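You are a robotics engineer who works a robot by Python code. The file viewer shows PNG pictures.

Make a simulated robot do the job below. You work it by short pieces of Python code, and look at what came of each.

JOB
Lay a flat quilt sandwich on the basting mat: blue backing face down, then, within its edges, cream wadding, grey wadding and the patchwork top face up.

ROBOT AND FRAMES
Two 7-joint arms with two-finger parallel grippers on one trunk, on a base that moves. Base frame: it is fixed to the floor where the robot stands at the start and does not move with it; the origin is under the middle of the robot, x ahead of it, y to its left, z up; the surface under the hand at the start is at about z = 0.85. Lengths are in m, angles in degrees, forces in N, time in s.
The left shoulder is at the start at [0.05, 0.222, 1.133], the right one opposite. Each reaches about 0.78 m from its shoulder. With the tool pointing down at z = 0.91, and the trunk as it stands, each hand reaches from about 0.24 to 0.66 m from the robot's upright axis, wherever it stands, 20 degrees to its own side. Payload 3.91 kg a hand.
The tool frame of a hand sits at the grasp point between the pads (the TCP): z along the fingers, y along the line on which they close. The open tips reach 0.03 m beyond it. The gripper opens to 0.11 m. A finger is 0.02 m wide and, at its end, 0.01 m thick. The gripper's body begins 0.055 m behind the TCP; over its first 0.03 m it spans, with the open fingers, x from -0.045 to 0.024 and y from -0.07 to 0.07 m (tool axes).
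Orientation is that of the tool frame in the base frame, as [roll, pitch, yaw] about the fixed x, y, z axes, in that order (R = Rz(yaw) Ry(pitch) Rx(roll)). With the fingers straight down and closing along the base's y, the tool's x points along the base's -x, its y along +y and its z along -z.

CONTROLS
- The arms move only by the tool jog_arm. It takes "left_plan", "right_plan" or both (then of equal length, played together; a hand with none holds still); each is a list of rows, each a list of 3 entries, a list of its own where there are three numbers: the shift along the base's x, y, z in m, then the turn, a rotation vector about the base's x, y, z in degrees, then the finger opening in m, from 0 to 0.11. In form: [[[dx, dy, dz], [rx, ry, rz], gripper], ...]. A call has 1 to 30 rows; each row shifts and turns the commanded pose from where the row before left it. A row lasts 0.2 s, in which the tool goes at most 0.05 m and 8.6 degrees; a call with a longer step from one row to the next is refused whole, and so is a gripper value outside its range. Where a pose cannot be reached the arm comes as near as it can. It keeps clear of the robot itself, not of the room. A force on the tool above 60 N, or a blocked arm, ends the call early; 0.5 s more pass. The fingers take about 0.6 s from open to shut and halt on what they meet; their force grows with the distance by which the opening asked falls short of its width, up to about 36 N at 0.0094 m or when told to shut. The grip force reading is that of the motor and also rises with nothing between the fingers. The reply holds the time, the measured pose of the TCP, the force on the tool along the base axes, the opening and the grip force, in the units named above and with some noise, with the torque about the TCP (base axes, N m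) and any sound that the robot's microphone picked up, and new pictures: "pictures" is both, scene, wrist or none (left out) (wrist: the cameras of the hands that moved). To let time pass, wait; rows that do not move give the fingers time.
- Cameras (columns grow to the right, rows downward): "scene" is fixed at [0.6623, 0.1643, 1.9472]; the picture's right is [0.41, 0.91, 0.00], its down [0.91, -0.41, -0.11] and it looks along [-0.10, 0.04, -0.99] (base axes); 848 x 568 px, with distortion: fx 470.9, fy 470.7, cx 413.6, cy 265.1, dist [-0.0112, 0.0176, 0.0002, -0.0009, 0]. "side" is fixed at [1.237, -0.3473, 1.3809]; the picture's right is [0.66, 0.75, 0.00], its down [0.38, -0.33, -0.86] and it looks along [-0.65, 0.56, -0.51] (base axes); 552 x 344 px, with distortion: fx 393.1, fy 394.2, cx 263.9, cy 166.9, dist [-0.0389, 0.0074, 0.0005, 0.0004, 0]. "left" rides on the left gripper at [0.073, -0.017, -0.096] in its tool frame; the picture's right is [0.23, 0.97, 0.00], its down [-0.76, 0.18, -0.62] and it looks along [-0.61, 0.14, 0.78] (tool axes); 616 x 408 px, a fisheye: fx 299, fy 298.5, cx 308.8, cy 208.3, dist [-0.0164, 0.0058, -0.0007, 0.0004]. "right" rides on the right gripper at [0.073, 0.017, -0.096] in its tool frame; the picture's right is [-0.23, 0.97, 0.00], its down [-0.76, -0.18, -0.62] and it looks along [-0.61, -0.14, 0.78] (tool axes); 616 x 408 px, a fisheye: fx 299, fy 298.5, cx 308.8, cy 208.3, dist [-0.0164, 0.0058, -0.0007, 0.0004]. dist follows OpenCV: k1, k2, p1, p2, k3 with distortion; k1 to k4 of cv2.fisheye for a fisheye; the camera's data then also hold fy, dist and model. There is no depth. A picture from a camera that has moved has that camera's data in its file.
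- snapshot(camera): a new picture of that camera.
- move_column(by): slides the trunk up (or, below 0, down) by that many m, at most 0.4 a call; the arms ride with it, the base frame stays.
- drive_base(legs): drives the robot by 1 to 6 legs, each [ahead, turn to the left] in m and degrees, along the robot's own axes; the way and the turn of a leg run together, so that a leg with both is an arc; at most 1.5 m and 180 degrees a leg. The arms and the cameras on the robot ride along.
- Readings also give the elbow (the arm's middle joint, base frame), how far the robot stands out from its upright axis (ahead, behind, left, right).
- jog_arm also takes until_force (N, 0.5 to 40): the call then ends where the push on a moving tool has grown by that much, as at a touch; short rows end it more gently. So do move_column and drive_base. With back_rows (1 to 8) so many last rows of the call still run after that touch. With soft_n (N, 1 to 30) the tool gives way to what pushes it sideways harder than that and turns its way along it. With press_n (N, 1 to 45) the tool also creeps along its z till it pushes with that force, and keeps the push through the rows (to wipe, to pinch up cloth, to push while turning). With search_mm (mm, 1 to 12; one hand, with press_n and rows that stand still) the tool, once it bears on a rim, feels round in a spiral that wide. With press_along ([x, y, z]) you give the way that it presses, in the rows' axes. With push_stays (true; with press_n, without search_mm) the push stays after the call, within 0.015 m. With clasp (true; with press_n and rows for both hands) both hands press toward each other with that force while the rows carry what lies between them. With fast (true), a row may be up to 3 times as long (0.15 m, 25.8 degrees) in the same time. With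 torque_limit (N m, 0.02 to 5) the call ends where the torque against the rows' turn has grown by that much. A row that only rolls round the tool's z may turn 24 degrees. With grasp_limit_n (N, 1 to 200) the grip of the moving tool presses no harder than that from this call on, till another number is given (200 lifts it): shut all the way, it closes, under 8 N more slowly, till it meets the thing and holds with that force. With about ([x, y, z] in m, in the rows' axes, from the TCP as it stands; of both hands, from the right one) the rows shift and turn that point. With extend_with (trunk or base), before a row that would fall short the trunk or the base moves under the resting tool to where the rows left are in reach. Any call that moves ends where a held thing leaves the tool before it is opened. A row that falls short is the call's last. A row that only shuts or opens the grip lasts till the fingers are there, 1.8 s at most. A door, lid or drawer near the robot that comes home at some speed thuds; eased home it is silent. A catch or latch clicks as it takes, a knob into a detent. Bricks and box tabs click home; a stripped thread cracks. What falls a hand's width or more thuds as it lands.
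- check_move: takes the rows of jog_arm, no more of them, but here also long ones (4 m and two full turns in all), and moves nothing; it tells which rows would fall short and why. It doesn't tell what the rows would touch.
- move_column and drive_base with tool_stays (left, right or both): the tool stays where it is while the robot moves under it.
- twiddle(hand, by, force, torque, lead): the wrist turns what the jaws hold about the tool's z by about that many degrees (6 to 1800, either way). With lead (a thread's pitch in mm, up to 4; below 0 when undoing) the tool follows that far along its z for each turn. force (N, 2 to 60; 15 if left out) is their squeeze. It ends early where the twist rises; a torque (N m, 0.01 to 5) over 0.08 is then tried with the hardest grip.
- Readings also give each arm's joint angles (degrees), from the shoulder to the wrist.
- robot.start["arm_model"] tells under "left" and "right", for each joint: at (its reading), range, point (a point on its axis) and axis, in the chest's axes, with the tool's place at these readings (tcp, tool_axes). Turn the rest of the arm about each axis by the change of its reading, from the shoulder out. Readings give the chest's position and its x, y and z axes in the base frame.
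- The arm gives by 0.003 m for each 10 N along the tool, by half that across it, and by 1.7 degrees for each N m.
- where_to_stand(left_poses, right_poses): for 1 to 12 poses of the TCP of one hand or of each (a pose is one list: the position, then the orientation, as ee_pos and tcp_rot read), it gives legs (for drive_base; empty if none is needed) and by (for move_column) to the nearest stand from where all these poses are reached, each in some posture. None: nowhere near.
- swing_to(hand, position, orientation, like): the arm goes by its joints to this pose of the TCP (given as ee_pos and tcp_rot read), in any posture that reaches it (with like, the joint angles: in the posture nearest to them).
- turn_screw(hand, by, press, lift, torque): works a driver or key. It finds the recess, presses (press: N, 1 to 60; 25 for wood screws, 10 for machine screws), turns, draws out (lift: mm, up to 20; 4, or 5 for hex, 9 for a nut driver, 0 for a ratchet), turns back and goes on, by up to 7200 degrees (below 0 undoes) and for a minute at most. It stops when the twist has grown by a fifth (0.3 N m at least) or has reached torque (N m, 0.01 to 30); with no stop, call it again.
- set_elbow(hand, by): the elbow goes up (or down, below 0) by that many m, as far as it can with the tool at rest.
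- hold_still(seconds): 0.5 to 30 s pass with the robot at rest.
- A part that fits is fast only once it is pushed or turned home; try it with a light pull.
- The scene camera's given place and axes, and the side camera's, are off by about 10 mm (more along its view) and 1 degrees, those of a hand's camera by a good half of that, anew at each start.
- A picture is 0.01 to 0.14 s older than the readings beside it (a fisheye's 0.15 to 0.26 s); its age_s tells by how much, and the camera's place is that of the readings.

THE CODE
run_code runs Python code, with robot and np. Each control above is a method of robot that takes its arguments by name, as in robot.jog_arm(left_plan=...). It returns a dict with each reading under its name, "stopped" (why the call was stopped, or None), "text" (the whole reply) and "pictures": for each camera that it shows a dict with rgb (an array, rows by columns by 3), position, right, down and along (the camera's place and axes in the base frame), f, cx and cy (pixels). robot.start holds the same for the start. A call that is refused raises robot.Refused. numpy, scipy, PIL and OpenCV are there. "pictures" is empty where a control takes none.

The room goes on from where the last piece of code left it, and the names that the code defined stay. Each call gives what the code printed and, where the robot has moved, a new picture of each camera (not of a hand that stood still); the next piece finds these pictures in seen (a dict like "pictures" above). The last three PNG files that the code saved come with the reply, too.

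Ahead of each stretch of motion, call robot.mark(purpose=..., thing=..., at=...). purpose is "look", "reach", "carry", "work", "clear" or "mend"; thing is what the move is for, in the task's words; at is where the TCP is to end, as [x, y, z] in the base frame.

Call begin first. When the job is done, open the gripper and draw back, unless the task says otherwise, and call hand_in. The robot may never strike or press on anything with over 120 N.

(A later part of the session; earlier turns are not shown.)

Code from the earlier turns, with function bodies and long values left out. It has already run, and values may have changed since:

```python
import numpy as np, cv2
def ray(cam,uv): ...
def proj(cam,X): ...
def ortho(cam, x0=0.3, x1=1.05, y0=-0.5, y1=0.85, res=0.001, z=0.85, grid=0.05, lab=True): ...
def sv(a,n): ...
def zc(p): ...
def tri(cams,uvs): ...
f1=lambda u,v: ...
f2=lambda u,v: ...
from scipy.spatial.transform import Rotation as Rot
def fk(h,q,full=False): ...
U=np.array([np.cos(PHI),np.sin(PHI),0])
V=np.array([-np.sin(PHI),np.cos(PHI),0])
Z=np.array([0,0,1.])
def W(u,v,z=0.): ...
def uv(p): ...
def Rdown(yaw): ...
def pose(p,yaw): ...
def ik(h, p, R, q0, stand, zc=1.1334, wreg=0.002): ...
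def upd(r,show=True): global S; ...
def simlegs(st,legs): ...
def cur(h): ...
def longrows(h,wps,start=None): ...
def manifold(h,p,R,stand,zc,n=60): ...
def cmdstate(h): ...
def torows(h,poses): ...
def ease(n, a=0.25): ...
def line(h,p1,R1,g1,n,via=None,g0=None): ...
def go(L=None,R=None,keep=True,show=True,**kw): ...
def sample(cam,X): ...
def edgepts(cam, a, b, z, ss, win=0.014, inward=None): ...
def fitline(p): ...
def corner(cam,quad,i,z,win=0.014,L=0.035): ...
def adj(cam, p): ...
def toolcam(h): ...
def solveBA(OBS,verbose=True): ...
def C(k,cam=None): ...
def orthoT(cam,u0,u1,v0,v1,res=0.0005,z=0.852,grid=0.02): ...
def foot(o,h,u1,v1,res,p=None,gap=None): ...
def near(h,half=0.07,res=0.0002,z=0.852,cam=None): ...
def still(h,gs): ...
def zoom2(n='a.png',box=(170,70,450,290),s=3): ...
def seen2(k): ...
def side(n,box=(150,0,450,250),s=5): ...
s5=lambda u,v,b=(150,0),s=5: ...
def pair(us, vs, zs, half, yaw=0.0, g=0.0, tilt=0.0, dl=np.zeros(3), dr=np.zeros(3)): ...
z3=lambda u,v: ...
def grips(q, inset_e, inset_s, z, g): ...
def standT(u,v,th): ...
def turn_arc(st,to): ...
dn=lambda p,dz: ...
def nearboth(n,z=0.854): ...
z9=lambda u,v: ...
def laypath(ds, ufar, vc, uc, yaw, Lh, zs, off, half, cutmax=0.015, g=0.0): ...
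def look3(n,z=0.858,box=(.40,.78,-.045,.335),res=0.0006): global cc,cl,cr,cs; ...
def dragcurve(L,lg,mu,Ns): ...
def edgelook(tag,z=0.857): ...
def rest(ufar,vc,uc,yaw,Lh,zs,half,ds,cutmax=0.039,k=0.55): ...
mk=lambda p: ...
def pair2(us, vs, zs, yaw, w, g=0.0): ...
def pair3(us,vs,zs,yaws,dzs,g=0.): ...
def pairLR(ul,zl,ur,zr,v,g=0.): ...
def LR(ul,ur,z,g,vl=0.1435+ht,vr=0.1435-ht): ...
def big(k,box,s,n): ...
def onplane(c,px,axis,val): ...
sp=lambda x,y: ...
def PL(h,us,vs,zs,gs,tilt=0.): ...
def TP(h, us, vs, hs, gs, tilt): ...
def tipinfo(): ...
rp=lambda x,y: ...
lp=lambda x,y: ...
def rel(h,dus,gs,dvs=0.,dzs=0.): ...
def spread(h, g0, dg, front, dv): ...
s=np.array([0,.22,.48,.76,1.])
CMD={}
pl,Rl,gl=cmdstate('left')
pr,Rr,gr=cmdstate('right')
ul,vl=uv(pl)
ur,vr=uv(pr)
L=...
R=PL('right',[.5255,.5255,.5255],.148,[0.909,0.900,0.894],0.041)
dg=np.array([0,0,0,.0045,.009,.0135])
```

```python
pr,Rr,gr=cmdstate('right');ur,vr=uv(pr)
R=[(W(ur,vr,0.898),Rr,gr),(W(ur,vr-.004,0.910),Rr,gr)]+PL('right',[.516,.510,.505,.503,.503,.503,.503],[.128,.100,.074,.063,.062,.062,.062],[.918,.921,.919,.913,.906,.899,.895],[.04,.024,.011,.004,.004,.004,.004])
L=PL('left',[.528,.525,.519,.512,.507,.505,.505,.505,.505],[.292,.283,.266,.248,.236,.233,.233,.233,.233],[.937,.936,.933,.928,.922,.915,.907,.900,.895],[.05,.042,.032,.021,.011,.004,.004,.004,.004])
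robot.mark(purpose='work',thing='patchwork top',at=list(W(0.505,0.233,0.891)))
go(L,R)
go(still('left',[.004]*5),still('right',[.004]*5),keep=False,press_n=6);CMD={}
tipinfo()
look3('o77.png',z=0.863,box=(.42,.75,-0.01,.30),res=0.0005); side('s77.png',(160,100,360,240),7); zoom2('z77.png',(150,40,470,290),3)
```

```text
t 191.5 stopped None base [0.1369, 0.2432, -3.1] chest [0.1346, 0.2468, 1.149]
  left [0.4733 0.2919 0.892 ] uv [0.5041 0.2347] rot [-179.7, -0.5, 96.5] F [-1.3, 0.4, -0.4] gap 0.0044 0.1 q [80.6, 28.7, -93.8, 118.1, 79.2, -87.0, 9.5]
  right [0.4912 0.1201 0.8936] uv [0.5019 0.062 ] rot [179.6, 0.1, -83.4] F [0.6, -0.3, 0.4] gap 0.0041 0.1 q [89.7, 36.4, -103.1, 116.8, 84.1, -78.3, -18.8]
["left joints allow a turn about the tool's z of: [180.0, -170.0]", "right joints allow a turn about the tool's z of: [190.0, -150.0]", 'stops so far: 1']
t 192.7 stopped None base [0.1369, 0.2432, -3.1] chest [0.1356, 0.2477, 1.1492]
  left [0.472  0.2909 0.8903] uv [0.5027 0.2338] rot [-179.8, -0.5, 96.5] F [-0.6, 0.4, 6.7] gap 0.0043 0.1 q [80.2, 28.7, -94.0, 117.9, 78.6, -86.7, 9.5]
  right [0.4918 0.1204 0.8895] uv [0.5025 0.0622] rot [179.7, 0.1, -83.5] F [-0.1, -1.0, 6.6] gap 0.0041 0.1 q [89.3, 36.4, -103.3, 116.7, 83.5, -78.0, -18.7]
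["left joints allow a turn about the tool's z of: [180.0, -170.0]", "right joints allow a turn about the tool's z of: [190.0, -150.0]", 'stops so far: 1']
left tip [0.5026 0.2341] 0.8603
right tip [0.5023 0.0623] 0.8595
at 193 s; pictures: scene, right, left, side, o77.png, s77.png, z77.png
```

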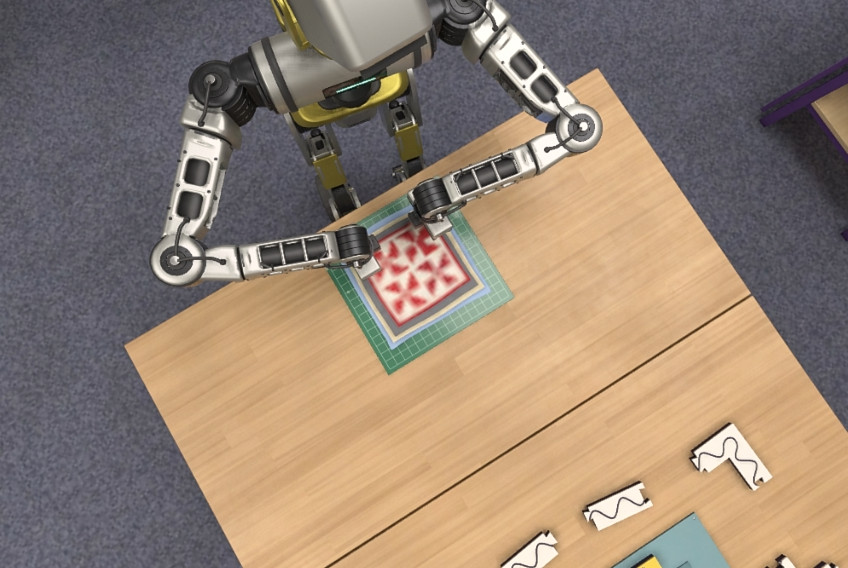

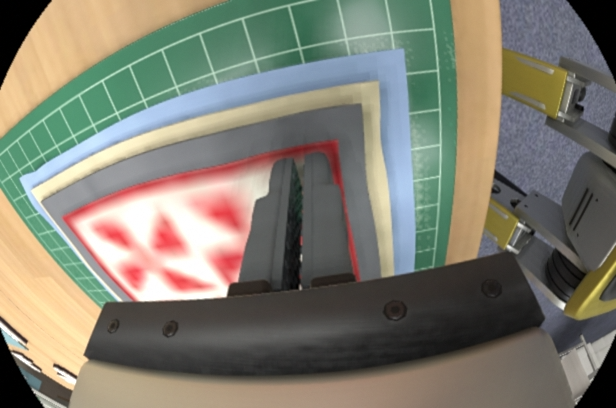

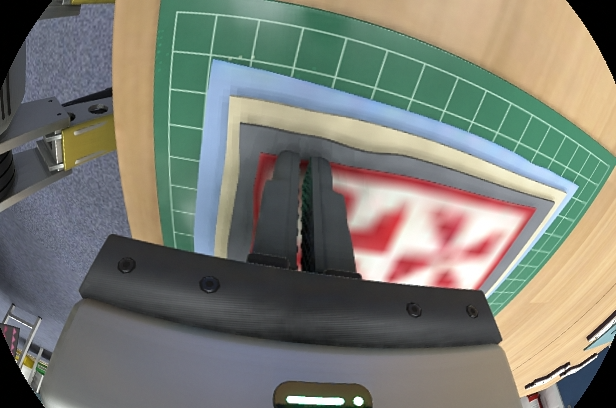

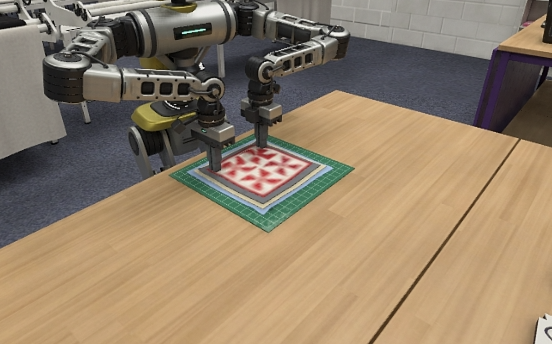

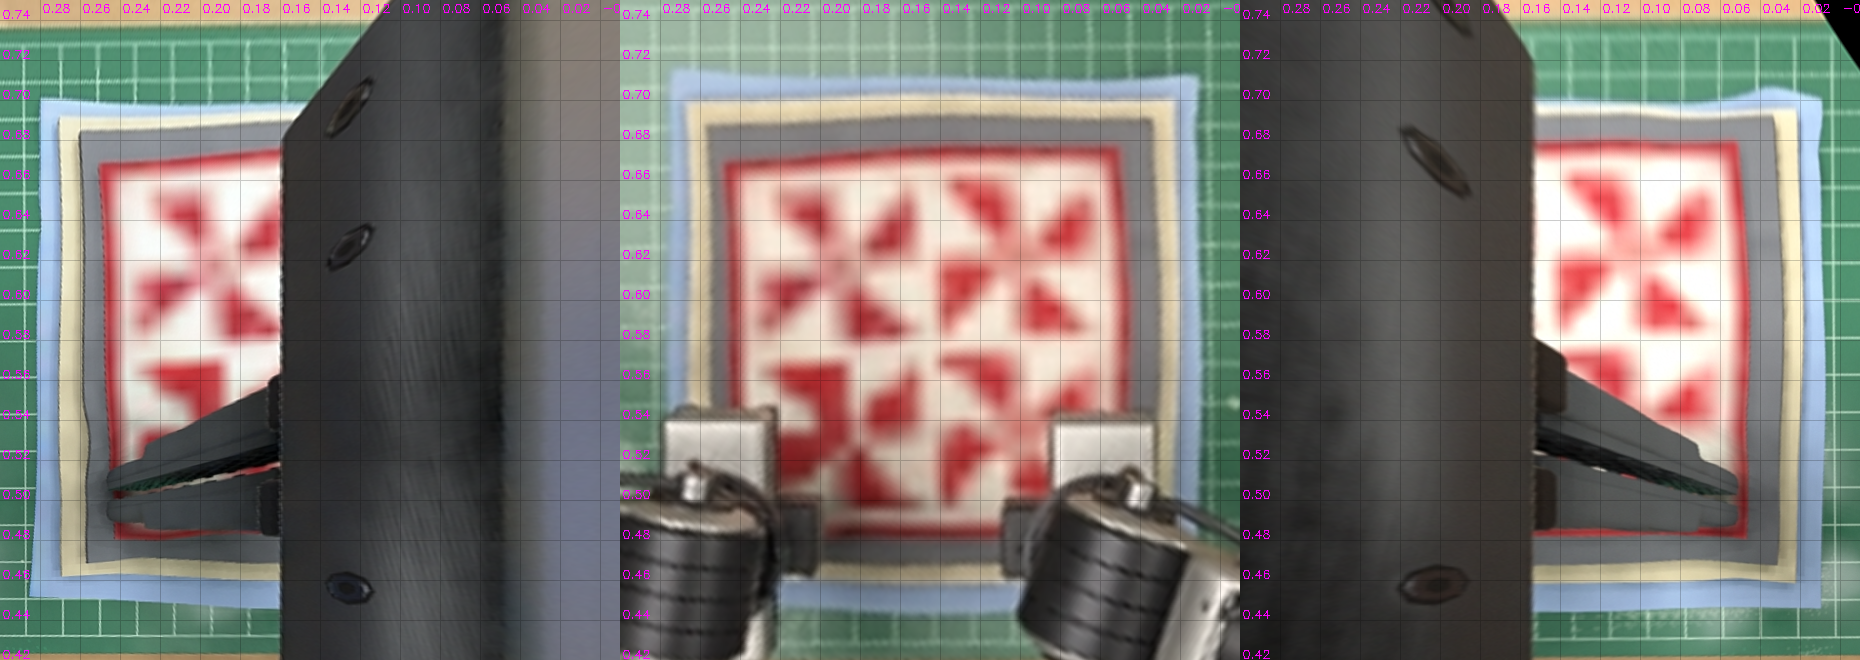

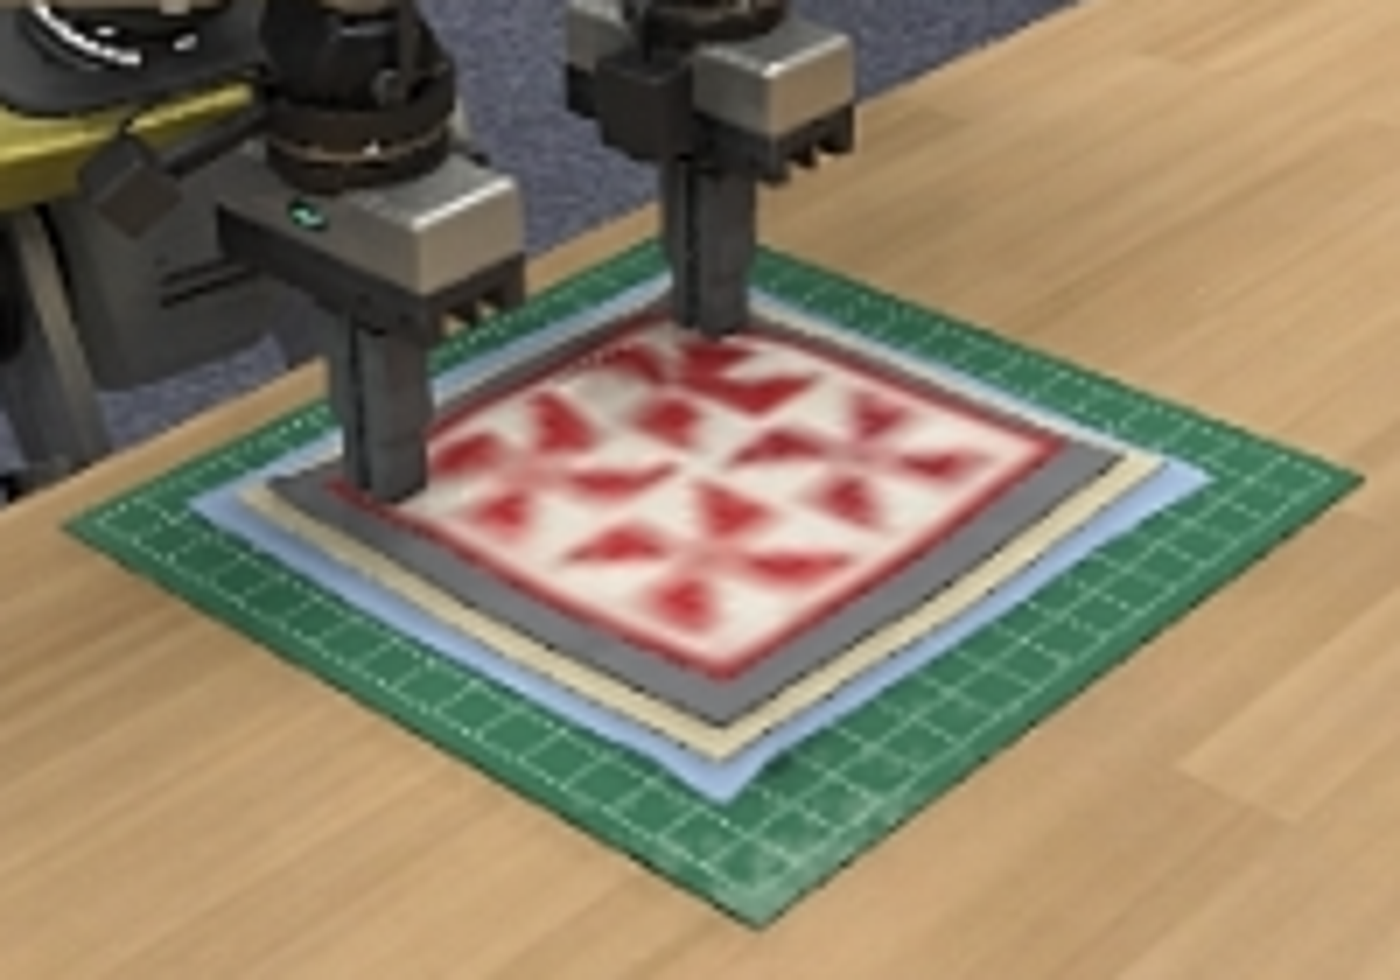

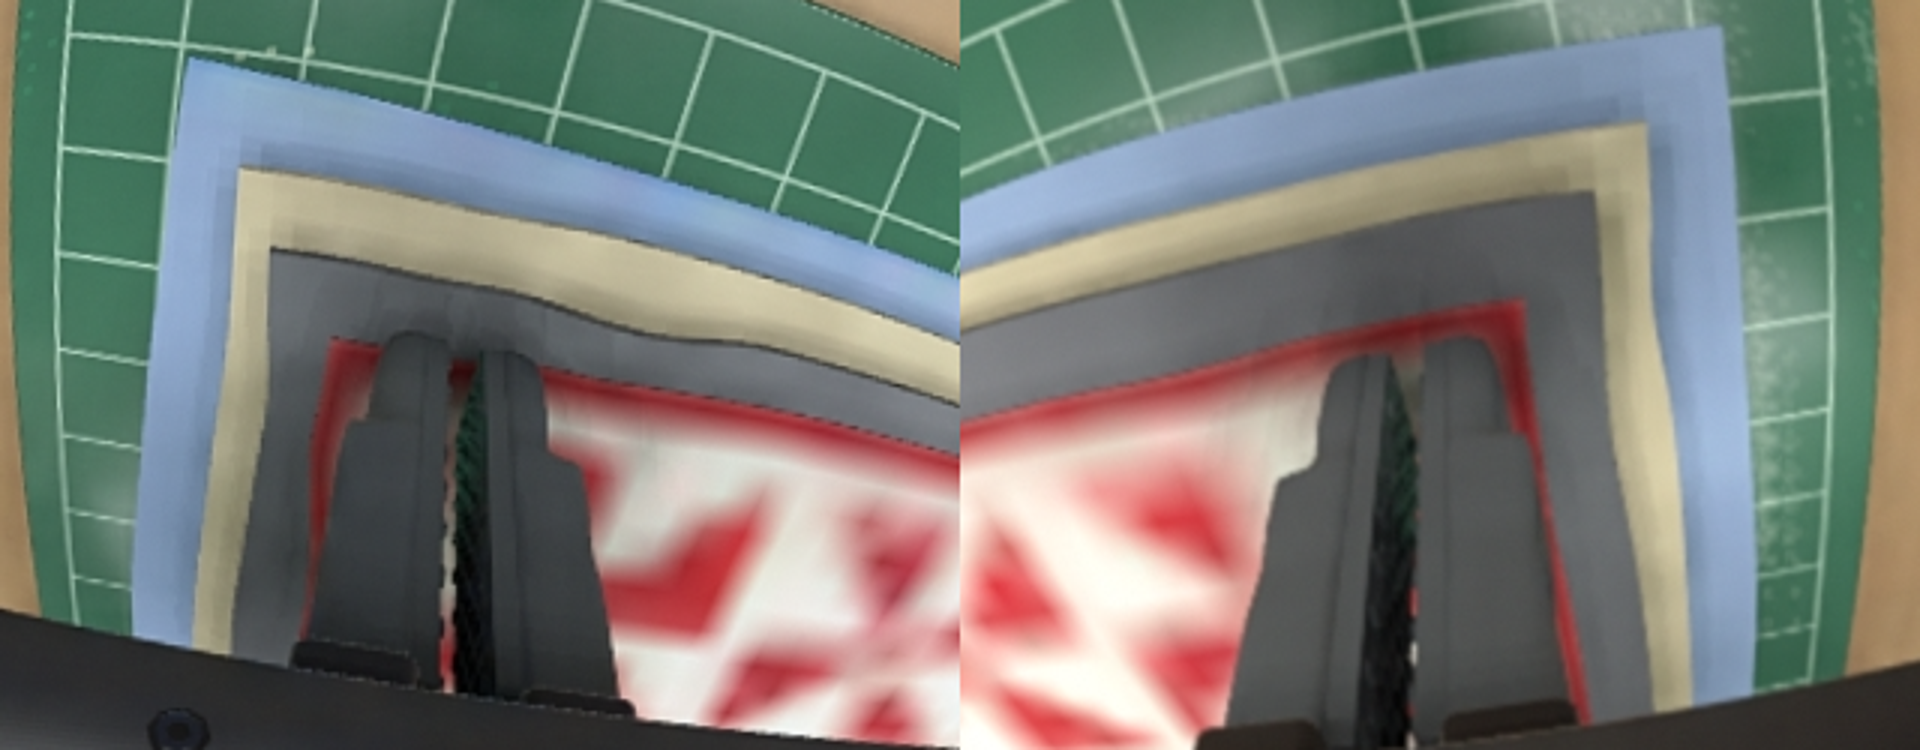

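```python
L=rel('left',0.,.004,dzs=[.005,.018,.032,.04]);R=rel('right',0.,.004,dzs=[.005,.018,.032,.04])
robot.mark(purpose='clear',thing='patchwork top',at=list(L[-1][0]))
go(L,R)
look3('o78.png',z=0.863,box=(.42,.75,-0.01,.30),res=0.0005); side('s78.png',(160,100,360,240),7); zoom2('z78.png',(150,40,470,290),3)
```

```text
t 194.0 stopped None base [0.1369, 0.2432, -3.1] chest [0.1347, 0.2472, 1.1495]
  left [0.4741 0.2913 0.928 ] uv [0.5048 0.234 ] rot [-179.7, -0.5, 96.5] F [-0.3, 0.5, 1.1] gap 0.0044 0.1 q [83.8, 29.1, -90.1, 119.3, 84.2, -90.3, 9.8]
  right [0.4919 0.1212 0.9286] uv [0.5027 0.063 ] rot [179.6, 0.2, -83.3] F [0.0, 0.1, -0.5] gap 0.0041 0.0 q [93.0, 37.1, -99.6, 118.0, 88.9, -81.9, -19.1]
["left joints allow a turn about the tool's z of: [180.0, -160.0]", "right joints allow a turn about the tool's z of: [190.0, -150.0]", 'stops so far: 1']
at 194 s; pictures: scene, right, left, side, o78.png, s78.png, z78.png
```

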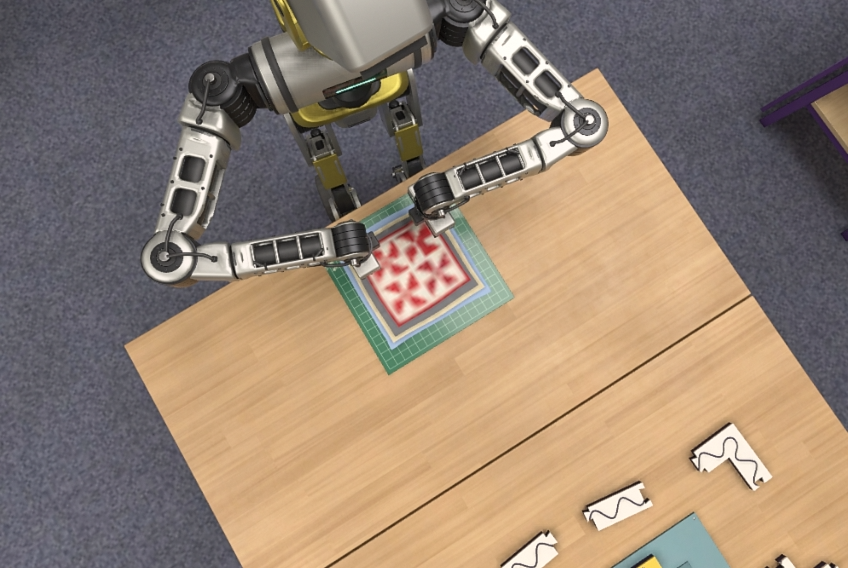

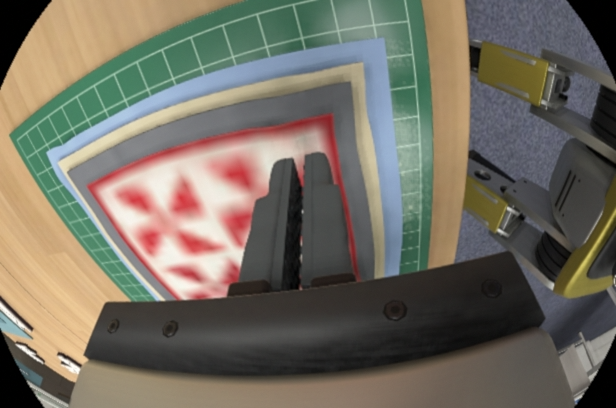

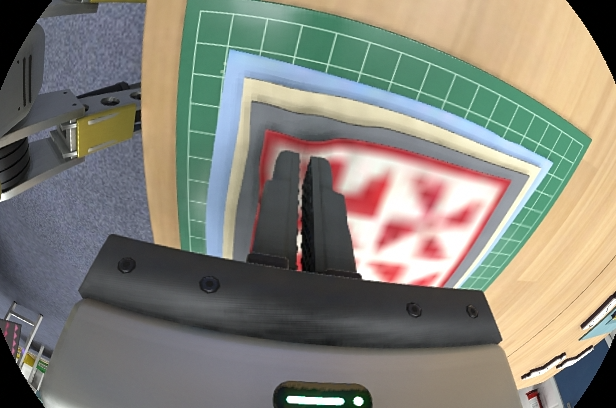

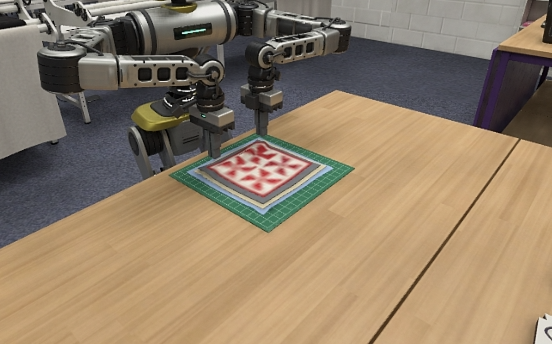

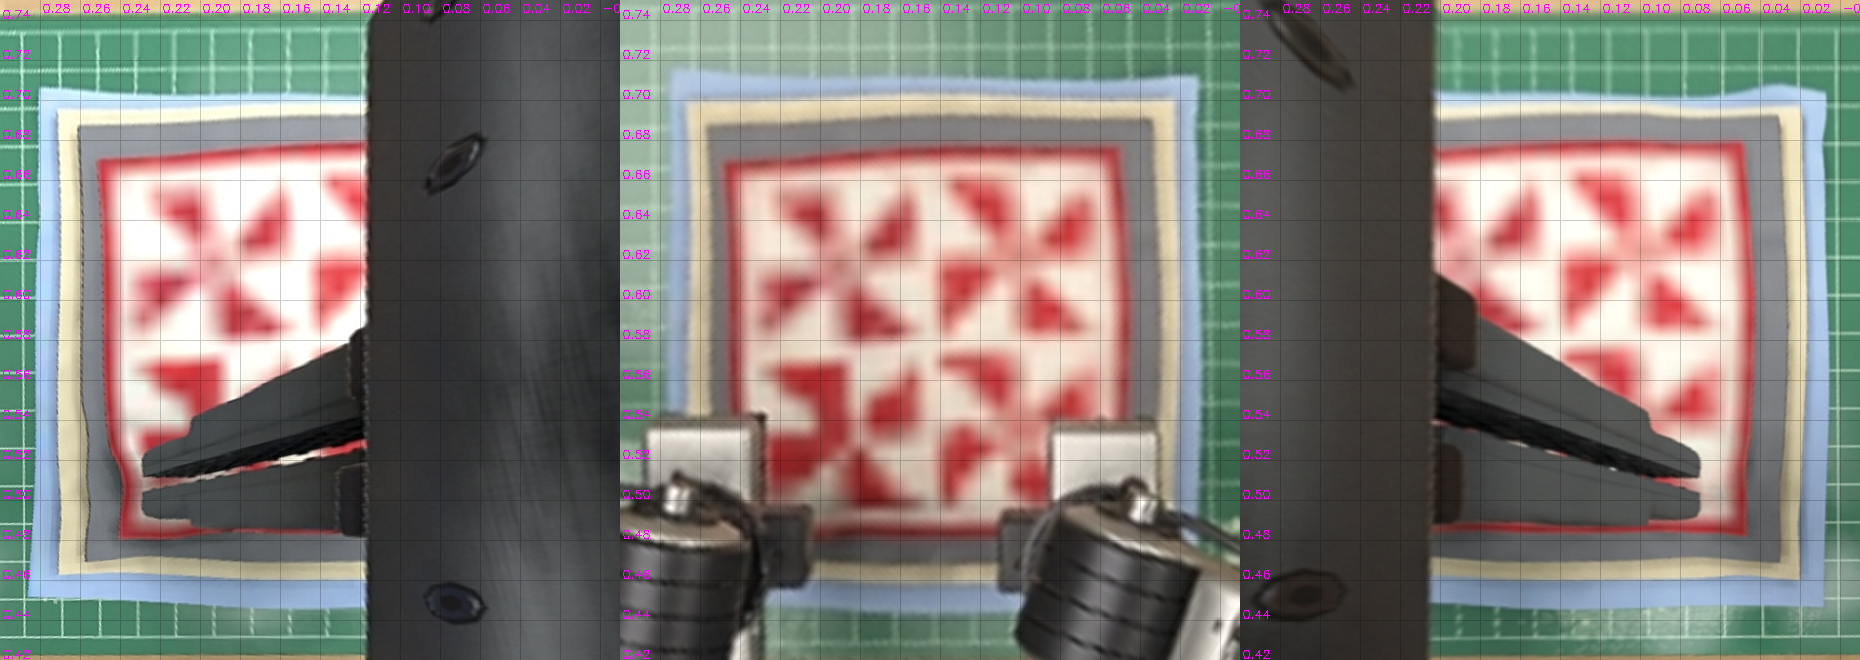

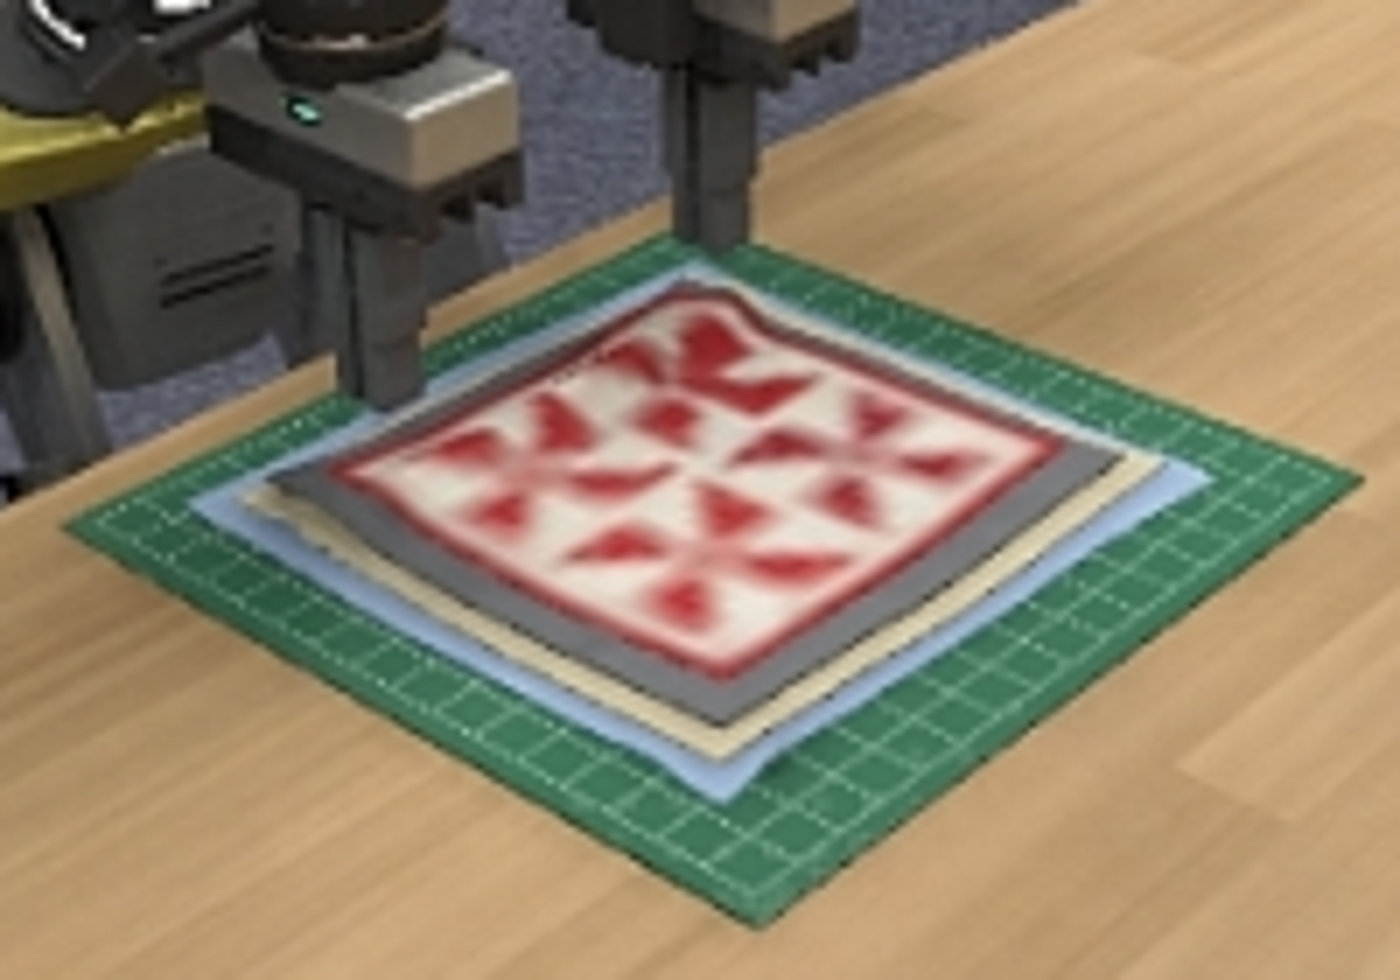

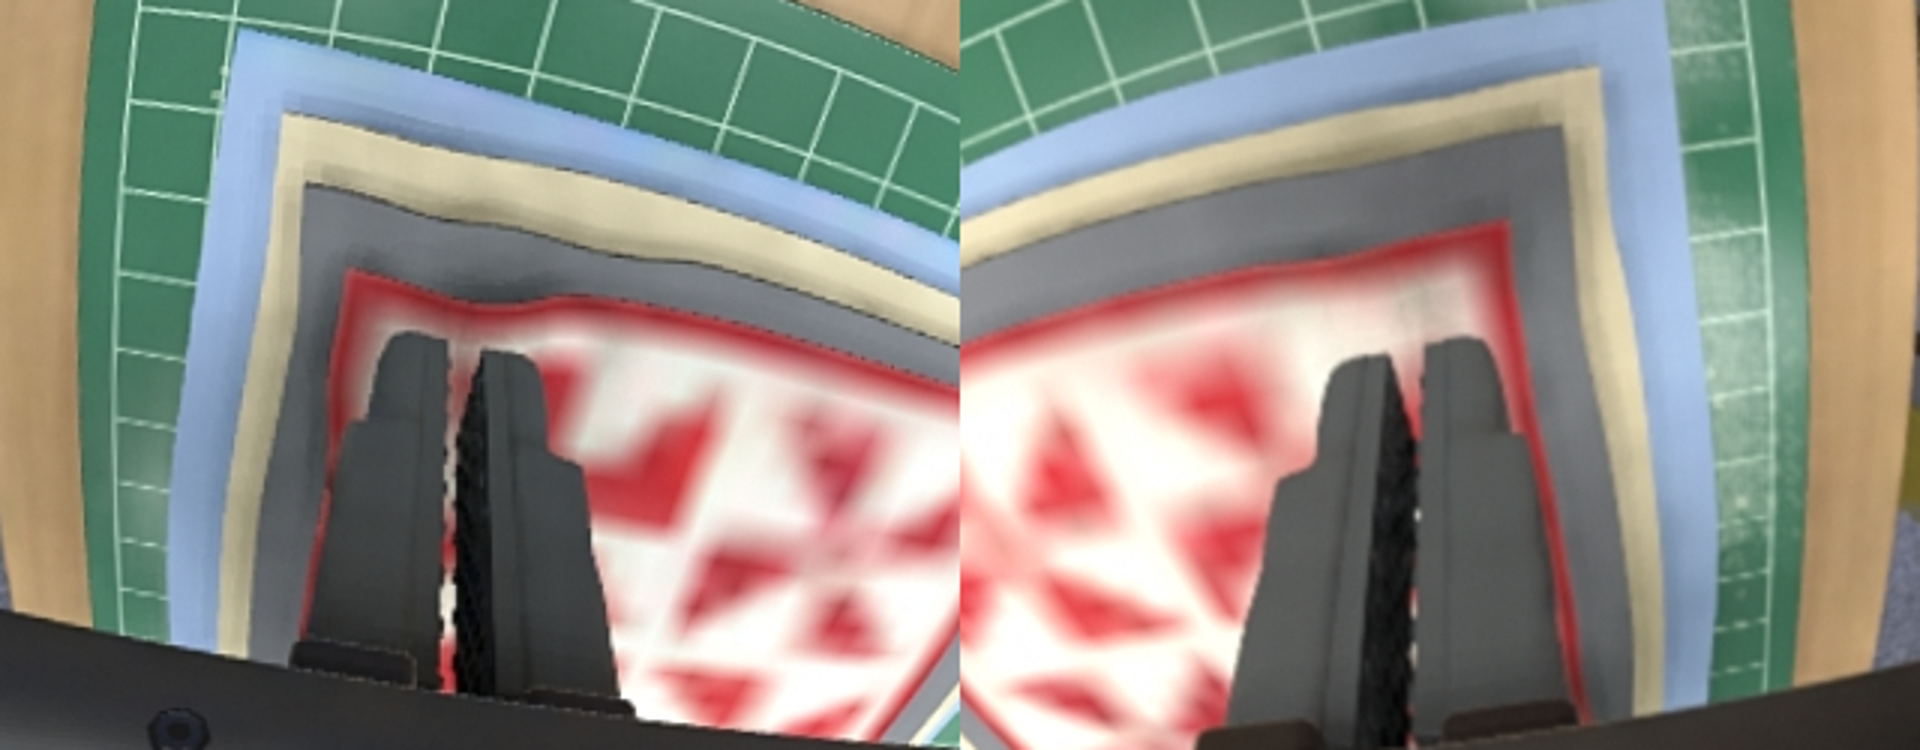

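```python
L=PL('left',[.507,.510,.5125,.5135,.514,.514,.514,.514],[.2335,.2325,.2315,.231,.231,.231,.231,.231],[.927,.924,.920,.915,.909,.903,.898,.8945],[.016,.03,.042,.044,.044,.044,.044,.044])
R=line('right',W(0.46,-0.06,1.0),Rdown(-83.3),0.08,8,via=W(0.50,0.04,0.99))
print(robot.check_move(left_plan=torows('left',L),right_plan=torows('right',R))['text'])
robot.mark(purpose='work',thing='patchwork top',at=list(W(0.51,0.231,0.891)))
go(L,R)
dg=np.array([0,0,0,.004,.008,.008])
go(spread('left',.044,dg,0.,dg*0.2),None,keep=False,press_n=4);CMD.pop('left',None)
tipinfo()
look3('o79.png',z=0.863,box=(.42,.75,-0.01,.30),res=0.0005); side('s79.png',(160,100,360,240),7); big('left',(160,30,420,270),5,'l79.png')
```

```text
every row is in reach
t 196.0 stopped None base [0.1369, 0.2432, -3.1] chest [0.1345, 0.2471, 1.1491]
  left [0.4858 0.2895 0.8918] uv [0.5163 0.2308] rot [-179.9, -0.1, 97.0] F [0.1, -0.1, 1.2] gap 0.044 0.2 q [80.1, 28.7, -92.9, 116.0, 78.9, -86.9, 7.8]
  right [ 0.4618 -0.0062  0.9975] uv [ 0.4579 -0.06  ] rot [179.9, 0.1, -83.1] F [-0.7, -0.1, 0.3] gap 0.0797 0.1 q [99.0, 64.8, -91.8, 127.7, 97.2, -92.7, -36.9]
["left joints allow a turn about the tool's z of: [180.0, -170.0]", "right joints allow a turn about the tool's z of: [210.0, -130.0]", 'stops so far: 1']
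t 197.5 stopped None base [0.1369, 0.2432, -3.1] chest [0.1347, 0.2471, 1.1491]
  left [0.4804 0.2902 0.8901] uv [0.511  0.2322] rot [179.7, 0.2, 95.6] F [1.3, 0.1, 3.5] gap 0.0514 0.1 q [79.9, 28.9, -93.2, 117.0, 78.1, -86.7, 7.3]
  right [ 0.462  -0.0057  0.9973] uv [ 0.4582 -0.0596] rot [179.8, 0.0, -83.1] F [-0.5, -0.1, 0.1] gap 0.0797 0.1 q [99.0, 64.6, -91.8, 127.7, 97.1, -92.8, -36.7]
["left joints allow a turn about the tool's z of: [180.0, -170.0]", 'stops so far: 1']
left tip [0.5111 0.2321] 0.8601
right tip [ 0.4581 -0.0596] 0.9673
at 198 s; pictures: scene, right, left, side, o79.png, s79.png, l79.png
```

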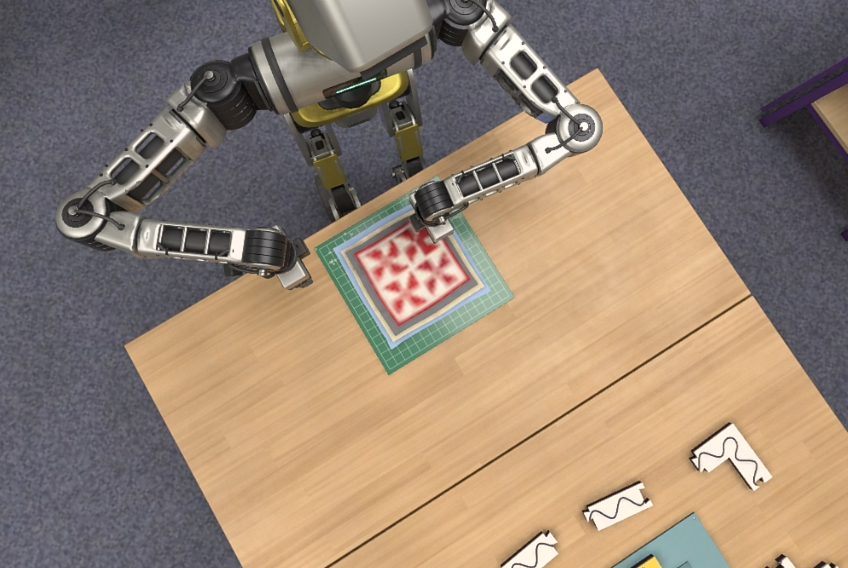

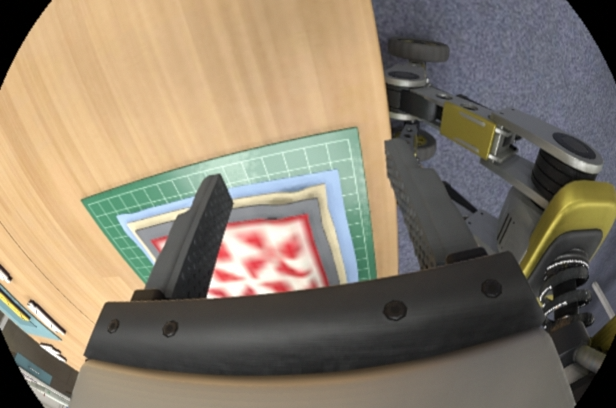

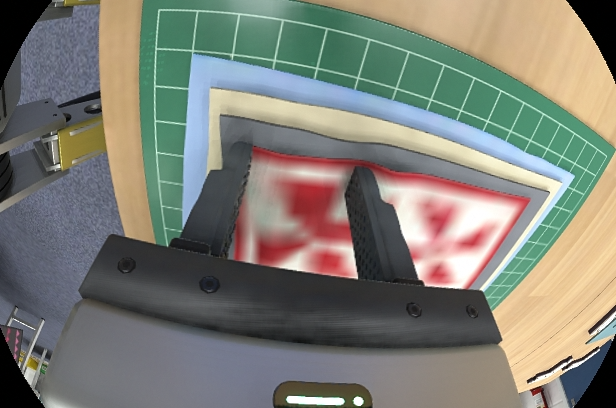

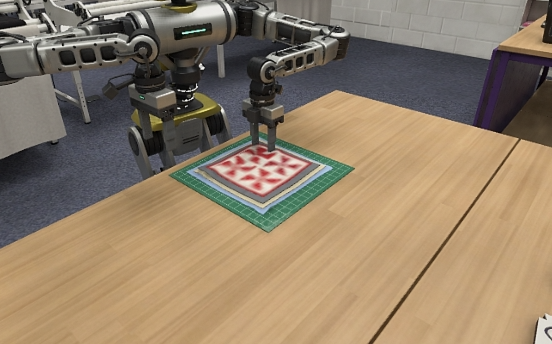

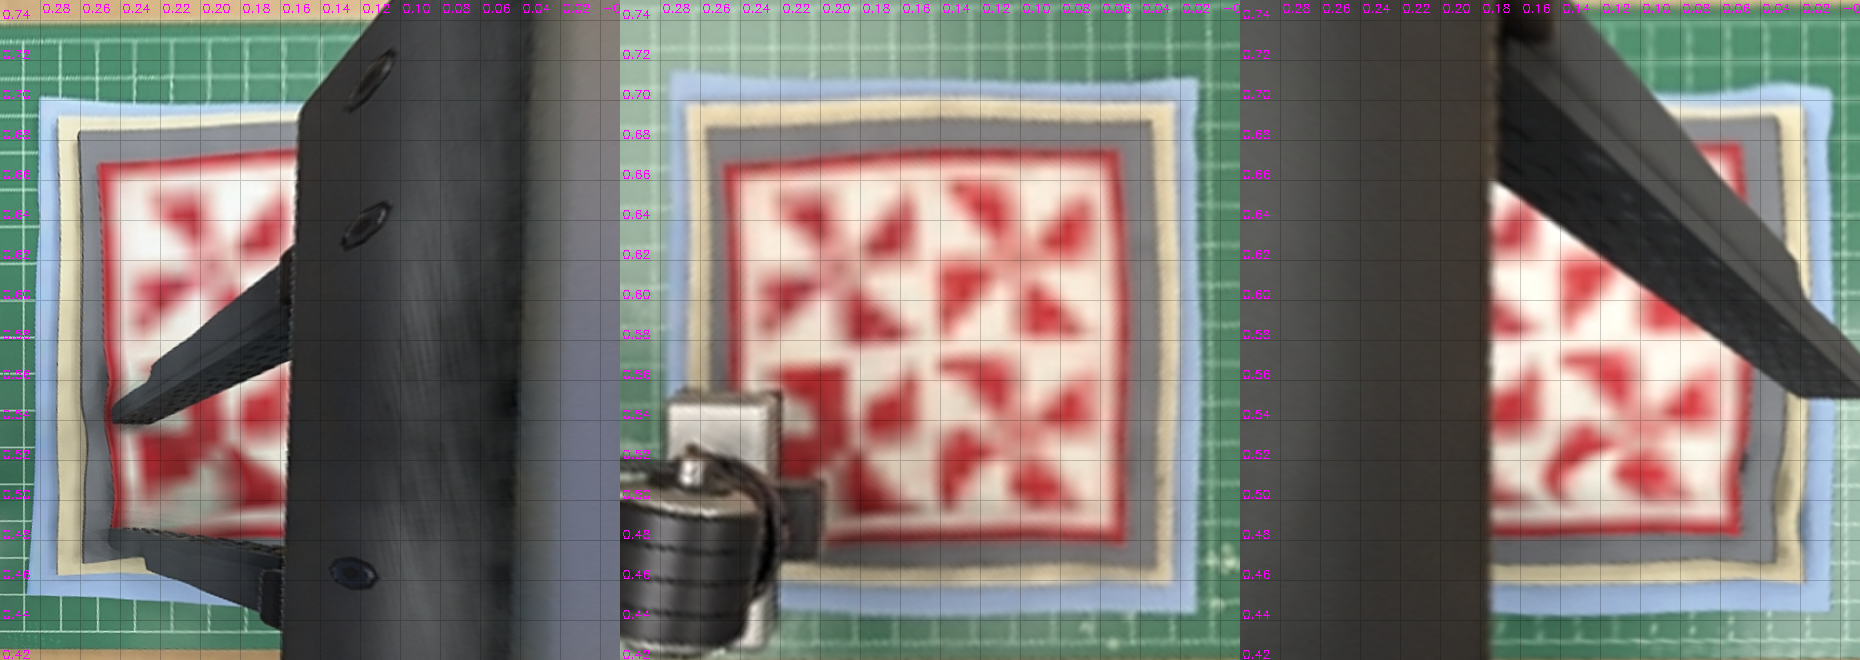

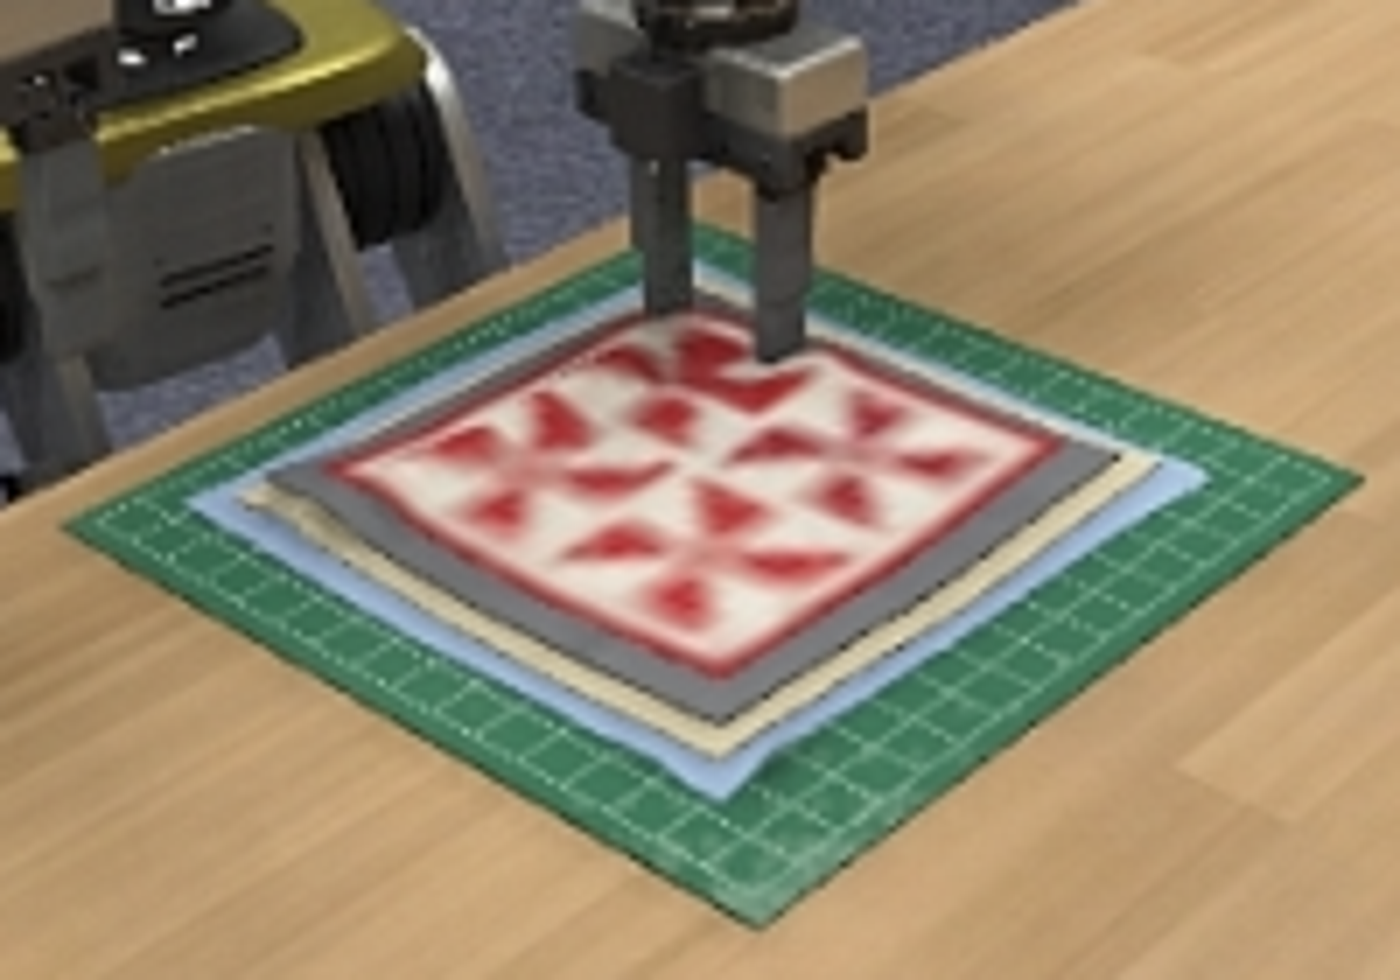

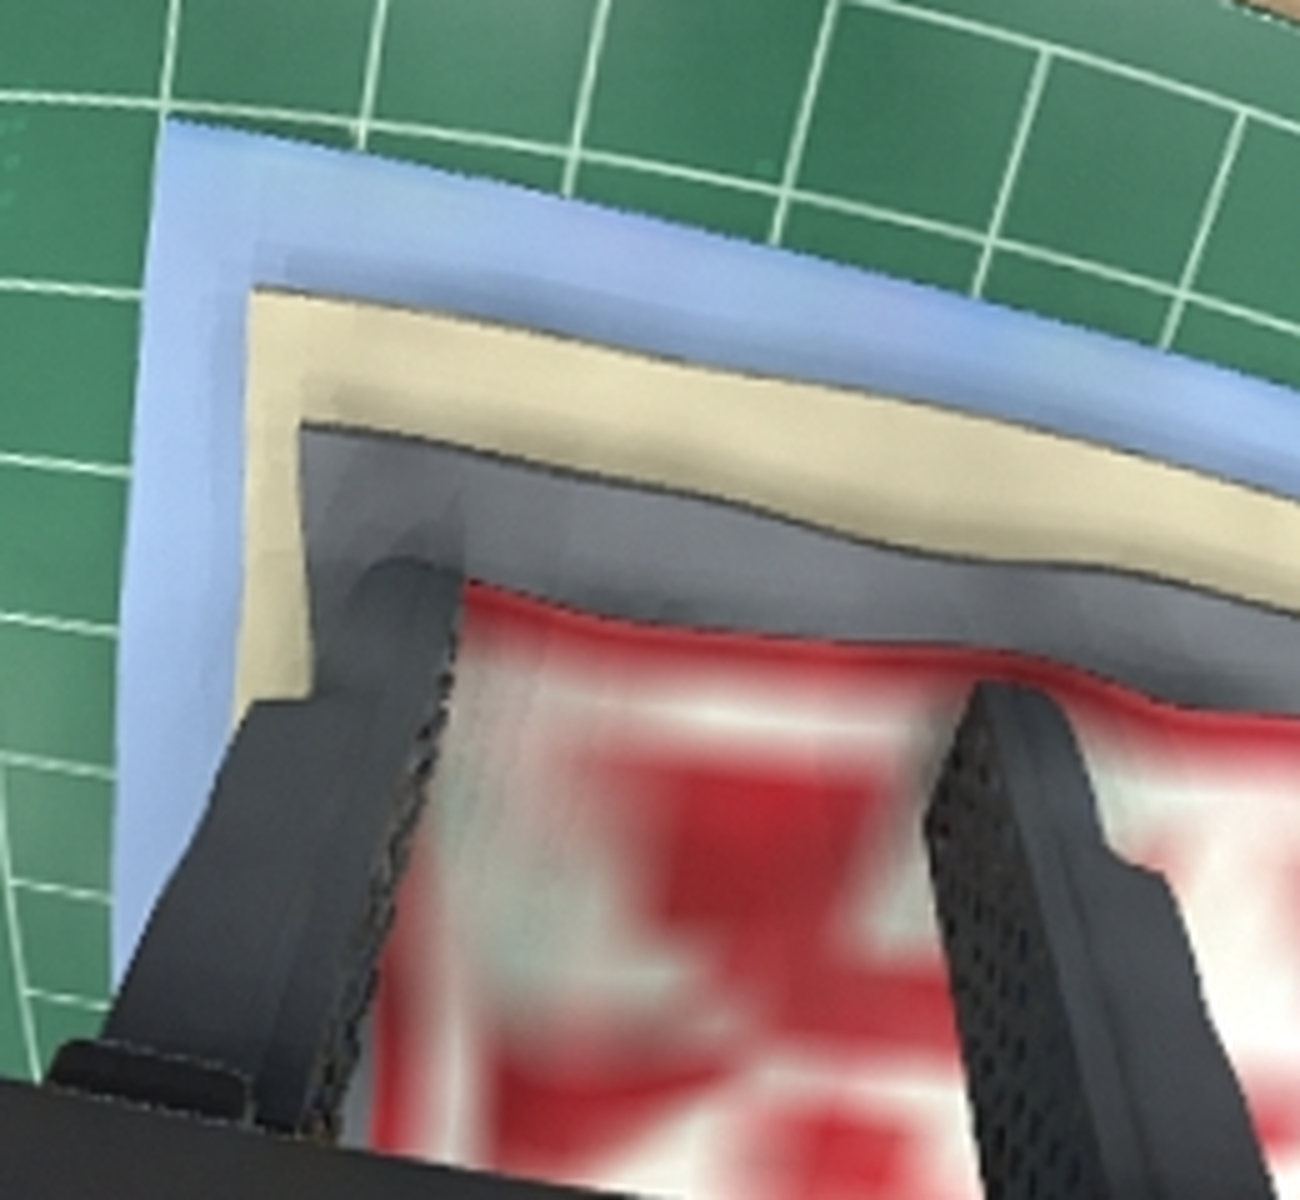

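```python
p0,R0,g0=cmdstate('left')
first=[(p0+Z*0.005,R0,g0),(p0+Z*0.018,R0,g0)]
CMD['left']=first[-1]
rest=line('left',W(0.50,0.39,1.0),Rdown(96.7),0.08,7,via=W(0.51,0.26,0.99))
CMD.pop('left')
L=first+rest
print(robot.check_move(left_plan=torows('left',L))['text'])
robot.mark(purpose='clear',thing='patchwork top',at=list(L[-1][0]))
go(L,None)
look3('o80.png',z=0.861,box=(.39,.78,-0.05,.34),res=0.0006); side('s80.png',(160,100,360,240),7); big('scene',(300,165,525,385),6,'c80.png')
```

```text
every row is in reach
t 200.2 stopped None base [0.1369, 0.2432, -3.1] chest [0.1347, 0.2471, 1.1491]
  left [0.4492 0.4461 0.9987] uv [0.4982 0.3906] rot [-179.8, 0.0, 96.4] F [0.2, -0.3, -0.1] gap 0.08 0.0 q [88.6, 64.0, -78.9, 135.9, 96.9, -97.2, -8.4]
  right [ 0.462  -0.0057  0.9973] uv [ 0.4582 -0.0596] rot [179.8, 0.0, -83.1] F [0.6, 0.7, 0.6] gap 0.0797 0.0 q [99.0, 64.6, -91.8, 127.7, 97.1, -92.8, -36.7]
["left joints allow a turn about the tool's z of: [160.0, -180.0]", 'stops so far: 1']
at 200 s; pictures: scene, left, side, o80.png, s80.png, c80.png
```

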